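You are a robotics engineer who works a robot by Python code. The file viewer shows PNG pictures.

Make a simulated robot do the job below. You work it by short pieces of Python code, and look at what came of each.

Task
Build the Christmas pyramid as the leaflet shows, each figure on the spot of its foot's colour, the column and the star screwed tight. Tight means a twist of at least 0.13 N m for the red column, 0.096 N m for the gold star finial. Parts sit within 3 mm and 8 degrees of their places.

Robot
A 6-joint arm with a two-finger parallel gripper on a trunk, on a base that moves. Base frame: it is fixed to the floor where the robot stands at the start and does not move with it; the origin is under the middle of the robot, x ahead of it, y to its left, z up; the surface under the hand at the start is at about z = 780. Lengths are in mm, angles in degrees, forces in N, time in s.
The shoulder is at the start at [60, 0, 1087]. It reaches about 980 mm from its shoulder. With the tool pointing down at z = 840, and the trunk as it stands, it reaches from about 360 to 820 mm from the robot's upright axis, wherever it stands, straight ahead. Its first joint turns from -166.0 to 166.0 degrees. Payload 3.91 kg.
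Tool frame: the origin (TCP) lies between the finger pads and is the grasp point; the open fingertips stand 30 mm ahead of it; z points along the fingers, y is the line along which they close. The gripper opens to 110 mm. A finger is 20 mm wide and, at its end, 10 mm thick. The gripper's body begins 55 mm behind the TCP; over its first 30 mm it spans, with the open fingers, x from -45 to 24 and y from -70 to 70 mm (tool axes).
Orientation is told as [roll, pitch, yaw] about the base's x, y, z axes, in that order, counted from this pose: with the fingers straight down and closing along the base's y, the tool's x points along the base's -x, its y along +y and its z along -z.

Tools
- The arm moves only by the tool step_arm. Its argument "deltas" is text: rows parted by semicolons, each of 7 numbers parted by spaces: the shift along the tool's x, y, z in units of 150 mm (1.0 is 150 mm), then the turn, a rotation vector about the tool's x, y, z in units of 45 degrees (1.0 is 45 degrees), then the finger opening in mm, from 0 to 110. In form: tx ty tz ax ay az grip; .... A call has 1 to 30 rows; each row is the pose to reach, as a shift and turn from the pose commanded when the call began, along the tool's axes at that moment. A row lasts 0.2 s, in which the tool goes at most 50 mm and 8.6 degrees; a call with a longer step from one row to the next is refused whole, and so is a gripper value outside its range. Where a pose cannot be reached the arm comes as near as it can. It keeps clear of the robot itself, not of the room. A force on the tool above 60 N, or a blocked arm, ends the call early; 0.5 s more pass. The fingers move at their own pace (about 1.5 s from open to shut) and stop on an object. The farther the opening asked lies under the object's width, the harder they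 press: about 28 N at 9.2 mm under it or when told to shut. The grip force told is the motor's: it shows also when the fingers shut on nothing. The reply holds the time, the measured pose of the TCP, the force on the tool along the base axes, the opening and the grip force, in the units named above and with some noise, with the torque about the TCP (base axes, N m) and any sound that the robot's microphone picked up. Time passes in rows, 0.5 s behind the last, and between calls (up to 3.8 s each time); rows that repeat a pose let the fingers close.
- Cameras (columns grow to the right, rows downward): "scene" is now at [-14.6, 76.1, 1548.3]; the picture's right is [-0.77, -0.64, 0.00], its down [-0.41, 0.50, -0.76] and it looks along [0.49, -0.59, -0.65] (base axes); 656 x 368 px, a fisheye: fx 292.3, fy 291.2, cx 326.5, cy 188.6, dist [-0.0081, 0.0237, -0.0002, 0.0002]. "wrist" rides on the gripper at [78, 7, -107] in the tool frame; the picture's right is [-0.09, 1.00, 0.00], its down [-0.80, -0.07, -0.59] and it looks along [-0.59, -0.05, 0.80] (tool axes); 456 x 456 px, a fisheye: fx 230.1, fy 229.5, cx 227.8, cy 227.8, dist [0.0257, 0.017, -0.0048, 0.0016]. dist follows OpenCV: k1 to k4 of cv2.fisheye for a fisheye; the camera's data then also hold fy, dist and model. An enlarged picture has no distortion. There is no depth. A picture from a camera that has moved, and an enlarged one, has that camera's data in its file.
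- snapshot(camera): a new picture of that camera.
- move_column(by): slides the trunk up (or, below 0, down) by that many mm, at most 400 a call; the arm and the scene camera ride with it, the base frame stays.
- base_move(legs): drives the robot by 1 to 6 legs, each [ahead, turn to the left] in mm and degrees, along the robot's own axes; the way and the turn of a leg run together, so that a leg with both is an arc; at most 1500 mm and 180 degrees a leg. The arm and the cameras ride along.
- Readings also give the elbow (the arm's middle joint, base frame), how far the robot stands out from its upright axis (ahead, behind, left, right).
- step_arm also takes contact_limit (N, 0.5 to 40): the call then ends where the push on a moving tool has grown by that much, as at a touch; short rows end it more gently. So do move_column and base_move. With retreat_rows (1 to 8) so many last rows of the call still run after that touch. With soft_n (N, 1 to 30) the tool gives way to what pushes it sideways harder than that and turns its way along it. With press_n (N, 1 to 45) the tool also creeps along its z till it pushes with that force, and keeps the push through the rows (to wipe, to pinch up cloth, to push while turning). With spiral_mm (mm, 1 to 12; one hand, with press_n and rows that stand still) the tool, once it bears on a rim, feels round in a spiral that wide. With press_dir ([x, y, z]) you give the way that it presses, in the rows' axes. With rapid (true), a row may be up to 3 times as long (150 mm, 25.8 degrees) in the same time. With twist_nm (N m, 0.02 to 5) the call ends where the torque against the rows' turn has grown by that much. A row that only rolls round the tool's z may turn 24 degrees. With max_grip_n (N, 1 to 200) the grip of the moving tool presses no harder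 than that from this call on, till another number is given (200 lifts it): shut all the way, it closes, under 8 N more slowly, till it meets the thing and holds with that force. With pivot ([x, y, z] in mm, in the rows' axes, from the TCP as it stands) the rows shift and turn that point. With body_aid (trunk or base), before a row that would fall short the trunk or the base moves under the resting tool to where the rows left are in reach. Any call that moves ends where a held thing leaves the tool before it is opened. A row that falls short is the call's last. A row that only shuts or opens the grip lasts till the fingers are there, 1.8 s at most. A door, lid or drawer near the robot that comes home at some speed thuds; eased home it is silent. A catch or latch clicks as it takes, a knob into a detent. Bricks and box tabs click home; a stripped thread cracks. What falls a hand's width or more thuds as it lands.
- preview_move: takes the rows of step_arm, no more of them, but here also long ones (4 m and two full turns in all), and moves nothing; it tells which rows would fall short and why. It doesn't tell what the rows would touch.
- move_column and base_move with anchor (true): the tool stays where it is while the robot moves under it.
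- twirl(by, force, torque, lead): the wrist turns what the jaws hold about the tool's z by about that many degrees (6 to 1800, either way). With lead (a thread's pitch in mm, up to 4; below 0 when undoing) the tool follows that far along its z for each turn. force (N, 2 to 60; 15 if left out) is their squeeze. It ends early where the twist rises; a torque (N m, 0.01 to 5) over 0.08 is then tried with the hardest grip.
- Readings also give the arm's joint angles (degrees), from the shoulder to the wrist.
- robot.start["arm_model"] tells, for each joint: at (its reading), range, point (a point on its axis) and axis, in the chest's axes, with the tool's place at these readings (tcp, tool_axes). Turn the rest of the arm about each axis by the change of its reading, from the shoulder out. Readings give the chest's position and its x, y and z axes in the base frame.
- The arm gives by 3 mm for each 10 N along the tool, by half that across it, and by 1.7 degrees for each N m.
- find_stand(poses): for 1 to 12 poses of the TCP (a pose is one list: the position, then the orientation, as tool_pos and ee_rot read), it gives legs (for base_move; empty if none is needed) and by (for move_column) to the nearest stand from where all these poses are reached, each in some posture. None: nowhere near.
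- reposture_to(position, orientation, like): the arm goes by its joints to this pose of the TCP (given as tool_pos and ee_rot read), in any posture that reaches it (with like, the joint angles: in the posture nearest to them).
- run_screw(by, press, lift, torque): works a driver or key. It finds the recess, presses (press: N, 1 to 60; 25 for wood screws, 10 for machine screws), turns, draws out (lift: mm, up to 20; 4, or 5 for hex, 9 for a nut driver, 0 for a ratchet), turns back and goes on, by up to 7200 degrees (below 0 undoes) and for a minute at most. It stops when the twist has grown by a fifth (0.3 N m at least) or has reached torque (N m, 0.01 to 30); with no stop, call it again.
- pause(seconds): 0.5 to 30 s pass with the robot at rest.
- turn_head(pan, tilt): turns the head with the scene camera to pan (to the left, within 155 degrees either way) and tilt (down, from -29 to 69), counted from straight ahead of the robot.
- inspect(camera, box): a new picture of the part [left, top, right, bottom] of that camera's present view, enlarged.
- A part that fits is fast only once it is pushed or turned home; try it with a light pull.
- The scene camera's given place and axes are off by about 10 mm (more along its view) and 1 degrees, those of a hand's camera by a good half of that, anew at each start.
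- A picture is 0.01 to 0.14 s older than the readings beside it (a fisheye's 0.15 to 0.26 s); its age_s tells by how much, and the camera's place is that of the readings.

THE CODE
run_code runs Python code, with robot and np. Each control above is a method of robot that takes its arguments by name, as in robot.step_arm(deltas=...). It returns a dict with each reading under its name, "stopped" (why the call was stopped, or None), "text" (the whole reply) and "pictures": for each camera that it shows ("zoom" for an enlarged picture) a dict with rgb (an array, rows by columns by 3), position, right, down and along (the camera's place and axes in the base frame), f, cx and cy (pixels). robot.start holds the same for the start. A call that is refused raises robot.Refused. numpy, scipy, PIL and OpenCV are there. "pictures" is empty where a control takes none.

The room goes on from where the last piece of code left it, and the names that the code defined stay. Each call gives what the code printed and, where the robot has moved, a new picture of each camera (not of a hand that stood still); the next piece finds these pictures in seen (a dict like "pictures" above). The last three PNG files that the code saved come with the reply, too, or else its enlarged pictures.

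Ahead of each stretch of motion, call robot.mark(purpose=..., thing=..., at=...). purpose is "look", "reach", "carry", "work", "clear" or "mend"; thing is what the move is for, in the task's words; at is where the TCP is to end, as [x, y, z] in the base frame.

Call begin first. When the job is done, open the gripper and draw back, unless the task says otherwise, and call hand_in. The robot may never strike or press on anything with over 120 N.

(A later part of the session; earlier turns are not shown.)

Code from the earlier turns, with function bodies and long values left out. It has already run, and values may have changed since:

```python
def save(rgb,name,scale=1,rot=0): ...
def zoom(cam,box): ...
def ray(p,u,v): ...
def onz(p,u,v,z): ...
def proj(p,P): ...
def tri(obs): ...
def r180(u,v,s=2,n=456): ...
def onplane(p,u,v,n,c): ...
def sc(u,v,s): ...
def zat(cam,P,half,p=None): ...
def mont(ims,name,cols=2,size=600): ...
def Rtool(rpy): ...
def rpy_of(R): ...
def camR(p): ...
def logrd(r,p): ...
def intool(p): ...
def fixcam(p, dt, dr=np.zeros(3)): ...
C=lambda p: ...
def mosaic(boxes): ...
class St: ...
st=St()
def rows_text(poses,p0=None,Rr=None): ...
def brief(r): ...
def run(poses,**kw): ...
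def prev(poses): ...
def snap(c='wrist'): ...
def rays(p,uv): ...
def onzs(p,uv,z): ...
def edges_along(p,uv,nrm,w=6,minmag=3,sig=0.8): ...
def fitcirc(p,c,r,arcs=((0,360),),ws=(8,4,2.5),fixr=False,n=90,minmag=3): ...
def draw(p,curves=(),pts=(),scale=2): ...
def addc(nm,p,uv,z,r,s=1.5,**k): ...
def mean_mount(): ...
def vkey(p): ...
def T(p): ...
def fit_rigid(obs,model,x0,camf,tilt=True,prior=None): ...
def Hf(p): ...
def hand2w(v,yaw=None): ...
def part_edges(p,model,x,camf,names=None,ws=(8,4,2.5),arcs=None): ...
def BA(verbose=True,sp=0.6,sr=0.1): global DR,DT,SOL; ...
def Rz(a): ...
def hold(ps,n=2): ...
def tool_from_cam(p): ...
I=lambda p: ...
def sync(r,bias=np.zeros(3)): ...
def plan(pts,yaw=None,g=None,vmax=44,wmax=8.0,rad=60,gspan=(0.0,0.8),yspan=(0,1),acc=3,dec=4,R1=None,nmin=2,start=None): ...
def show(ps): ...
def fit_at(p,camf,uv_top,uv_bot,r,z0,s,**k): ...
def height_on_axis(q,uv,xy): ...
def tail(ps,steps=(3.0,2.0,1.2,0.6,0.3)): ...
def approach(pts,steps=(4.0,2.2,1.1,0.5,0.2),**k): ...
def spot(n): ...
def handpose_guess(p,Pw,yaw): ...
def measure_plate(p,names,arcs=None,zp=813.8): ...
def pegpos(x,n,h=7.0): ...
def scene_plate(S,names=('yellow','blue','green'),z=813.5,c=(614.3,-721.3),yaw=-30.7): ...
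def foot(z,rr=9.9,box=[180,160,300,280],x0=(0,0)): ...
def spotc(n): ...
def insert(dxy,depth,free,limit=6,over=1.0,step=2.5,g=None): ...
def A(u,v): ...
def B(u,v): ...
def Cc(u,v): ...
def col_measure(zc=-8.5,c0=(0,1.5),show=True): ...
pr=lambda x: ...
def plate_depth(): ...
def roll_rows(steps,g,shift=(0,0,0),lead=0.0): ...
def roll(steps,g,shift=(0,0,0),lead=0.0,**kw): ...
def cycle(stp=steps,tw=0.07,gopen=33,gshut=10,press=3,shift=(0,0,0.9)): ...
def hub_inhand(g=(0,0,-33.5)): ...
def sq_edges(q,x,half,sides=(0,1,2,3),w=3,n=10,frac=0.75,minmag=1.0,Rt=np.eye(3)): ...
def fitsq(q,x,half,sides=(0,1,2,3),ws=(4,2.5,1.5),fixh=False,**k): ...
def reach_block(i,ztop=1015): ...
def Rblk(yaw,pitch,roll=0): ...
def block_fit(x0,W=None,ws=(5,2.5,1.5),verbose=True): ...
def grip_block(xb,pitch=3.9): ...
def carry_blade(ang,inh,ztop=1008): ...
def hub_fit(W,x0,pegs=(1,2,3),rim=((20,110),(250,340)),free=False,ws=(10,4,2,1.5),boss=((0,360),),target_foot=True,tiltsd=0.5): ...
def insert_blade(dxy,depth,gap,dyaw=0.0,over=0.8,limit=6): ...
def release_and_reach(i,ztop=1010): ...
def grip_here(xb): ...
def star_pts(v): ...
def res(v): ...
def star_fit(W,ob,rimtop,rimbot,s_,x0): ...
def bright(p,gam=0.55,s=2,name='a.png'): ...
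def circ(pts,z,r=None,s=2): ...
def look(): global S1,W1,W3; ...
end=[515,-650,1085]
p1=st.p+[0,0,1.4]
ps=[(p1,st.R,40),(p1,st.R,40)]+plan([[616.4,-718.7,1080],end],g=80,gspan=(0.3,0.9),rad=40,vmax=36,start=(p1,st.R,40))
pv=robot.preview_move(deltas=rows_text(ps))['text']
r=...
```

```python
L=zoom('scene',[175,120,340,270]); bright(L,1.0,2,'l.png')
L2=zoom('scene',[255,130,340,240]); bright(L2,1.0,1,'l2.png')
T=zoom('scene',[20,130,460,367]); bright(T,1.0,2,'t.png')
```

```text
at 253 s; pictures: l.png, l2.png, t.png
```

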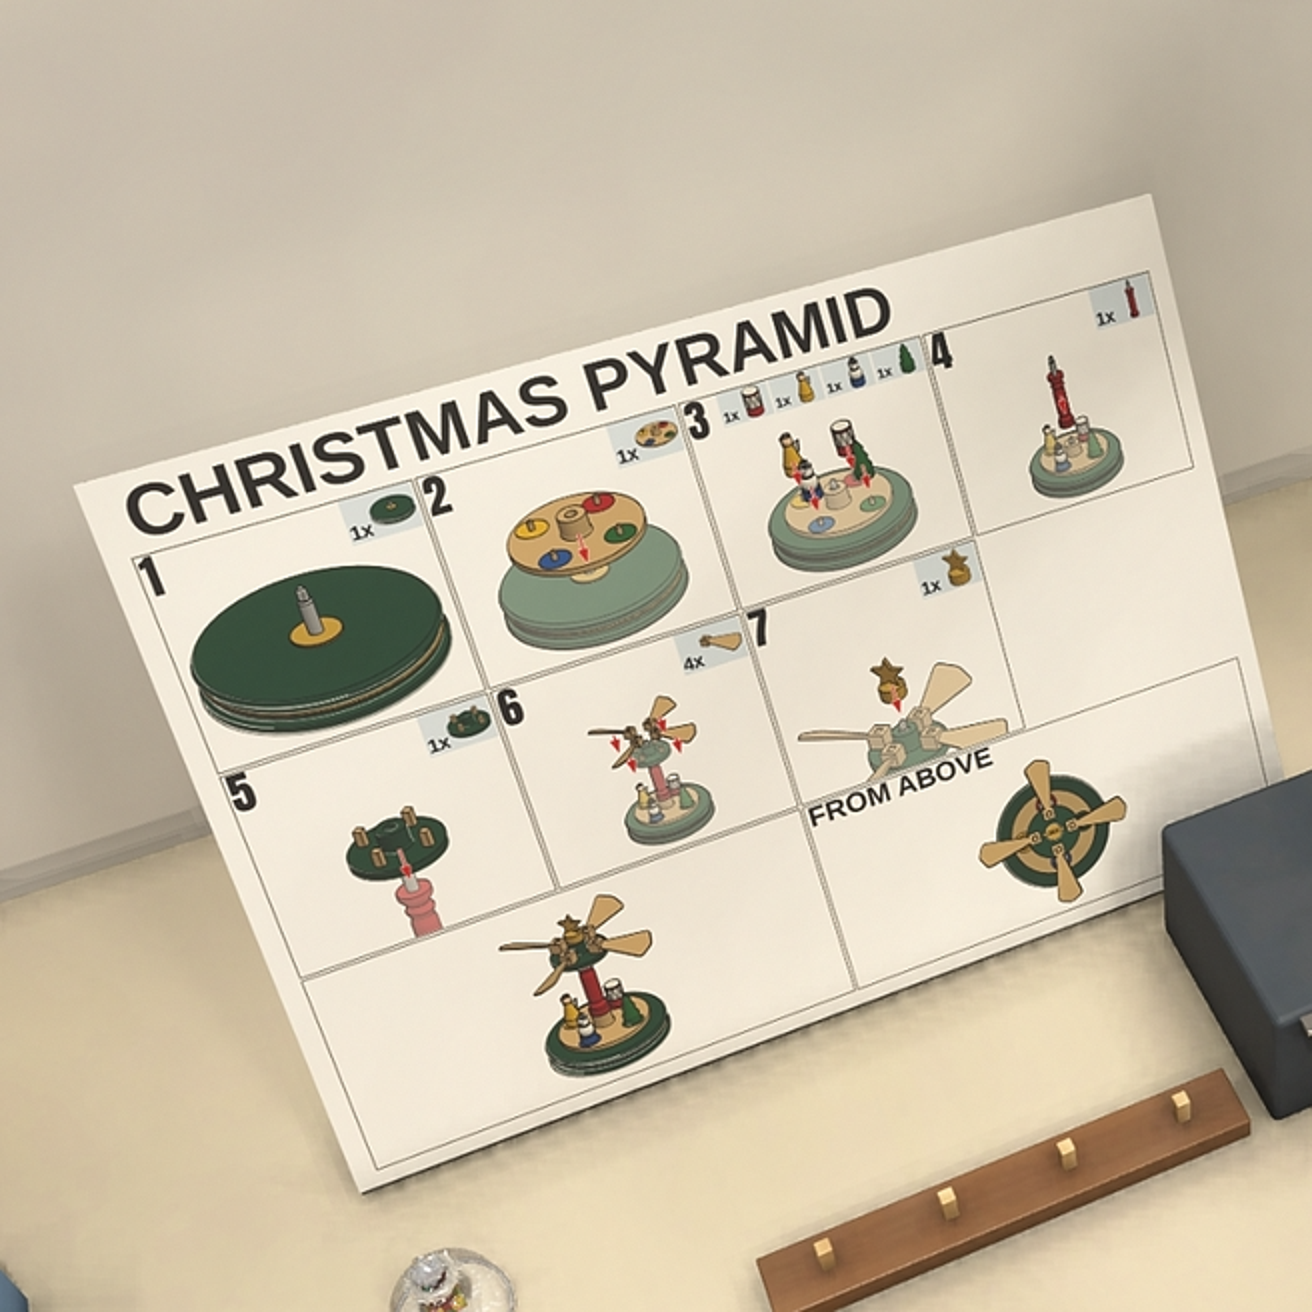

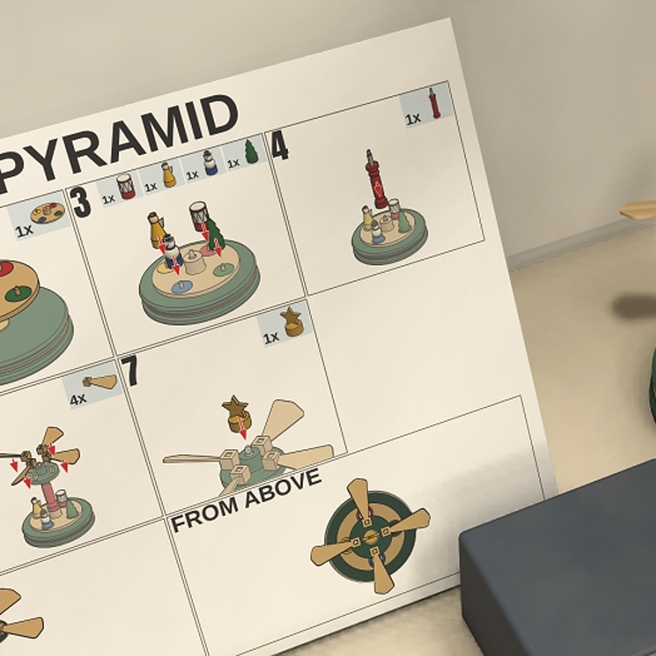

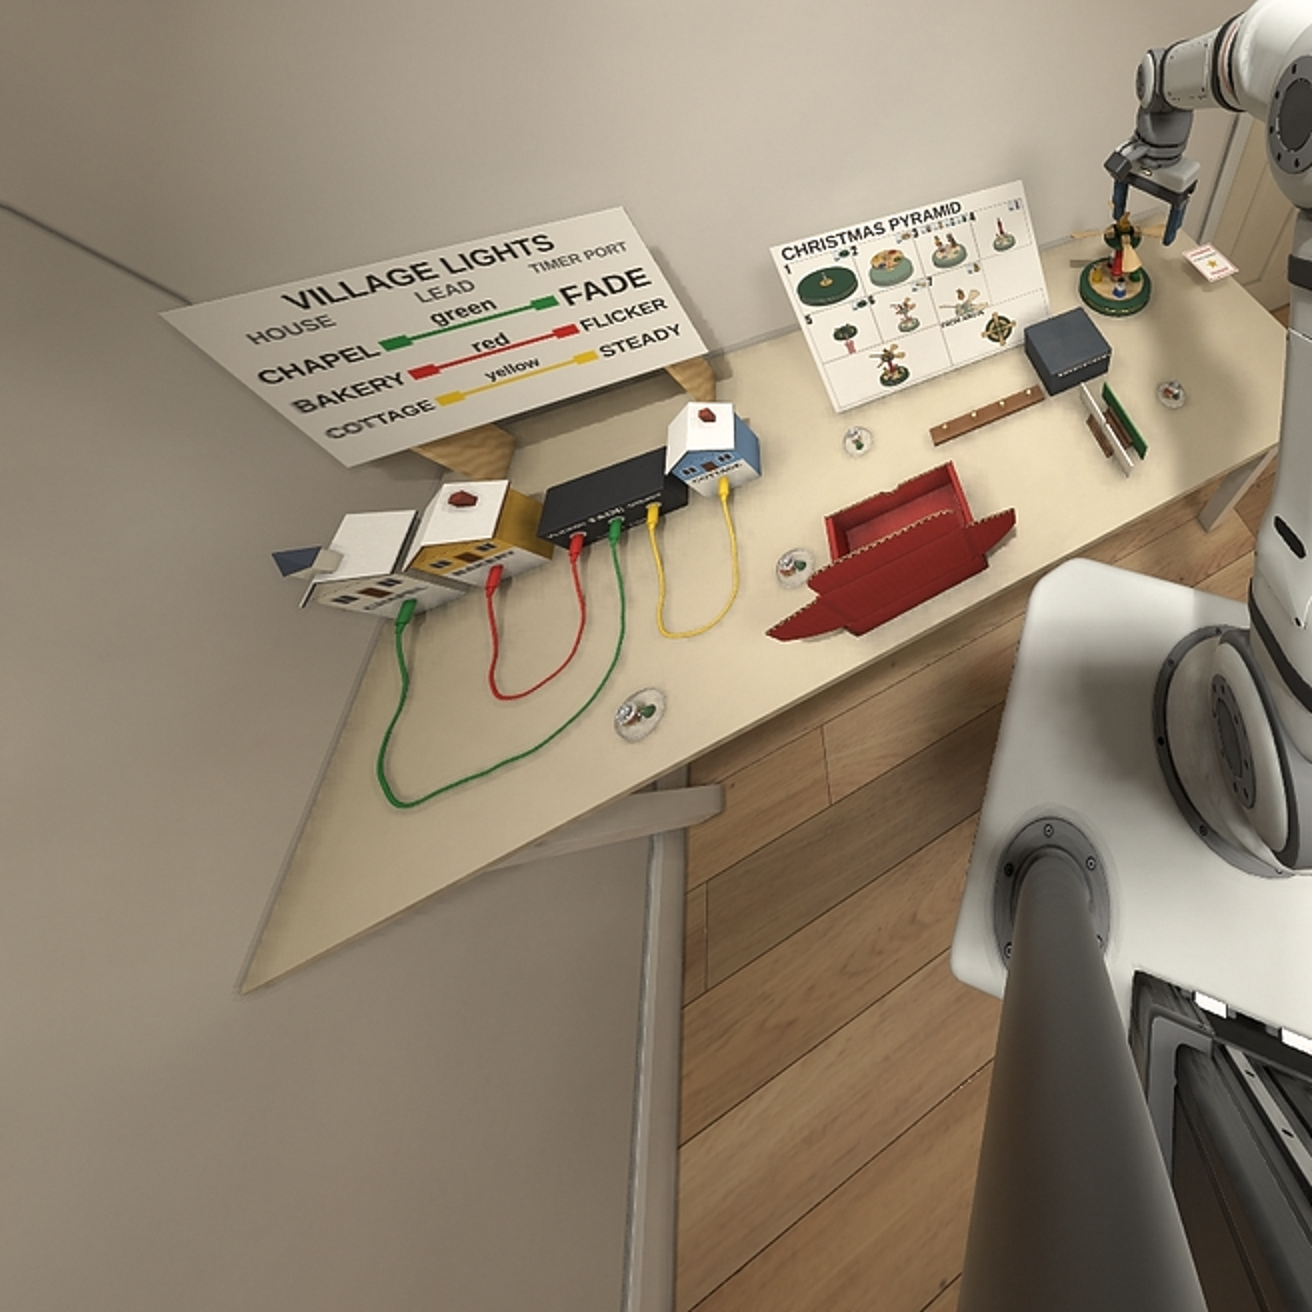

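Request:
hand_in()

```text
Handed in.
```

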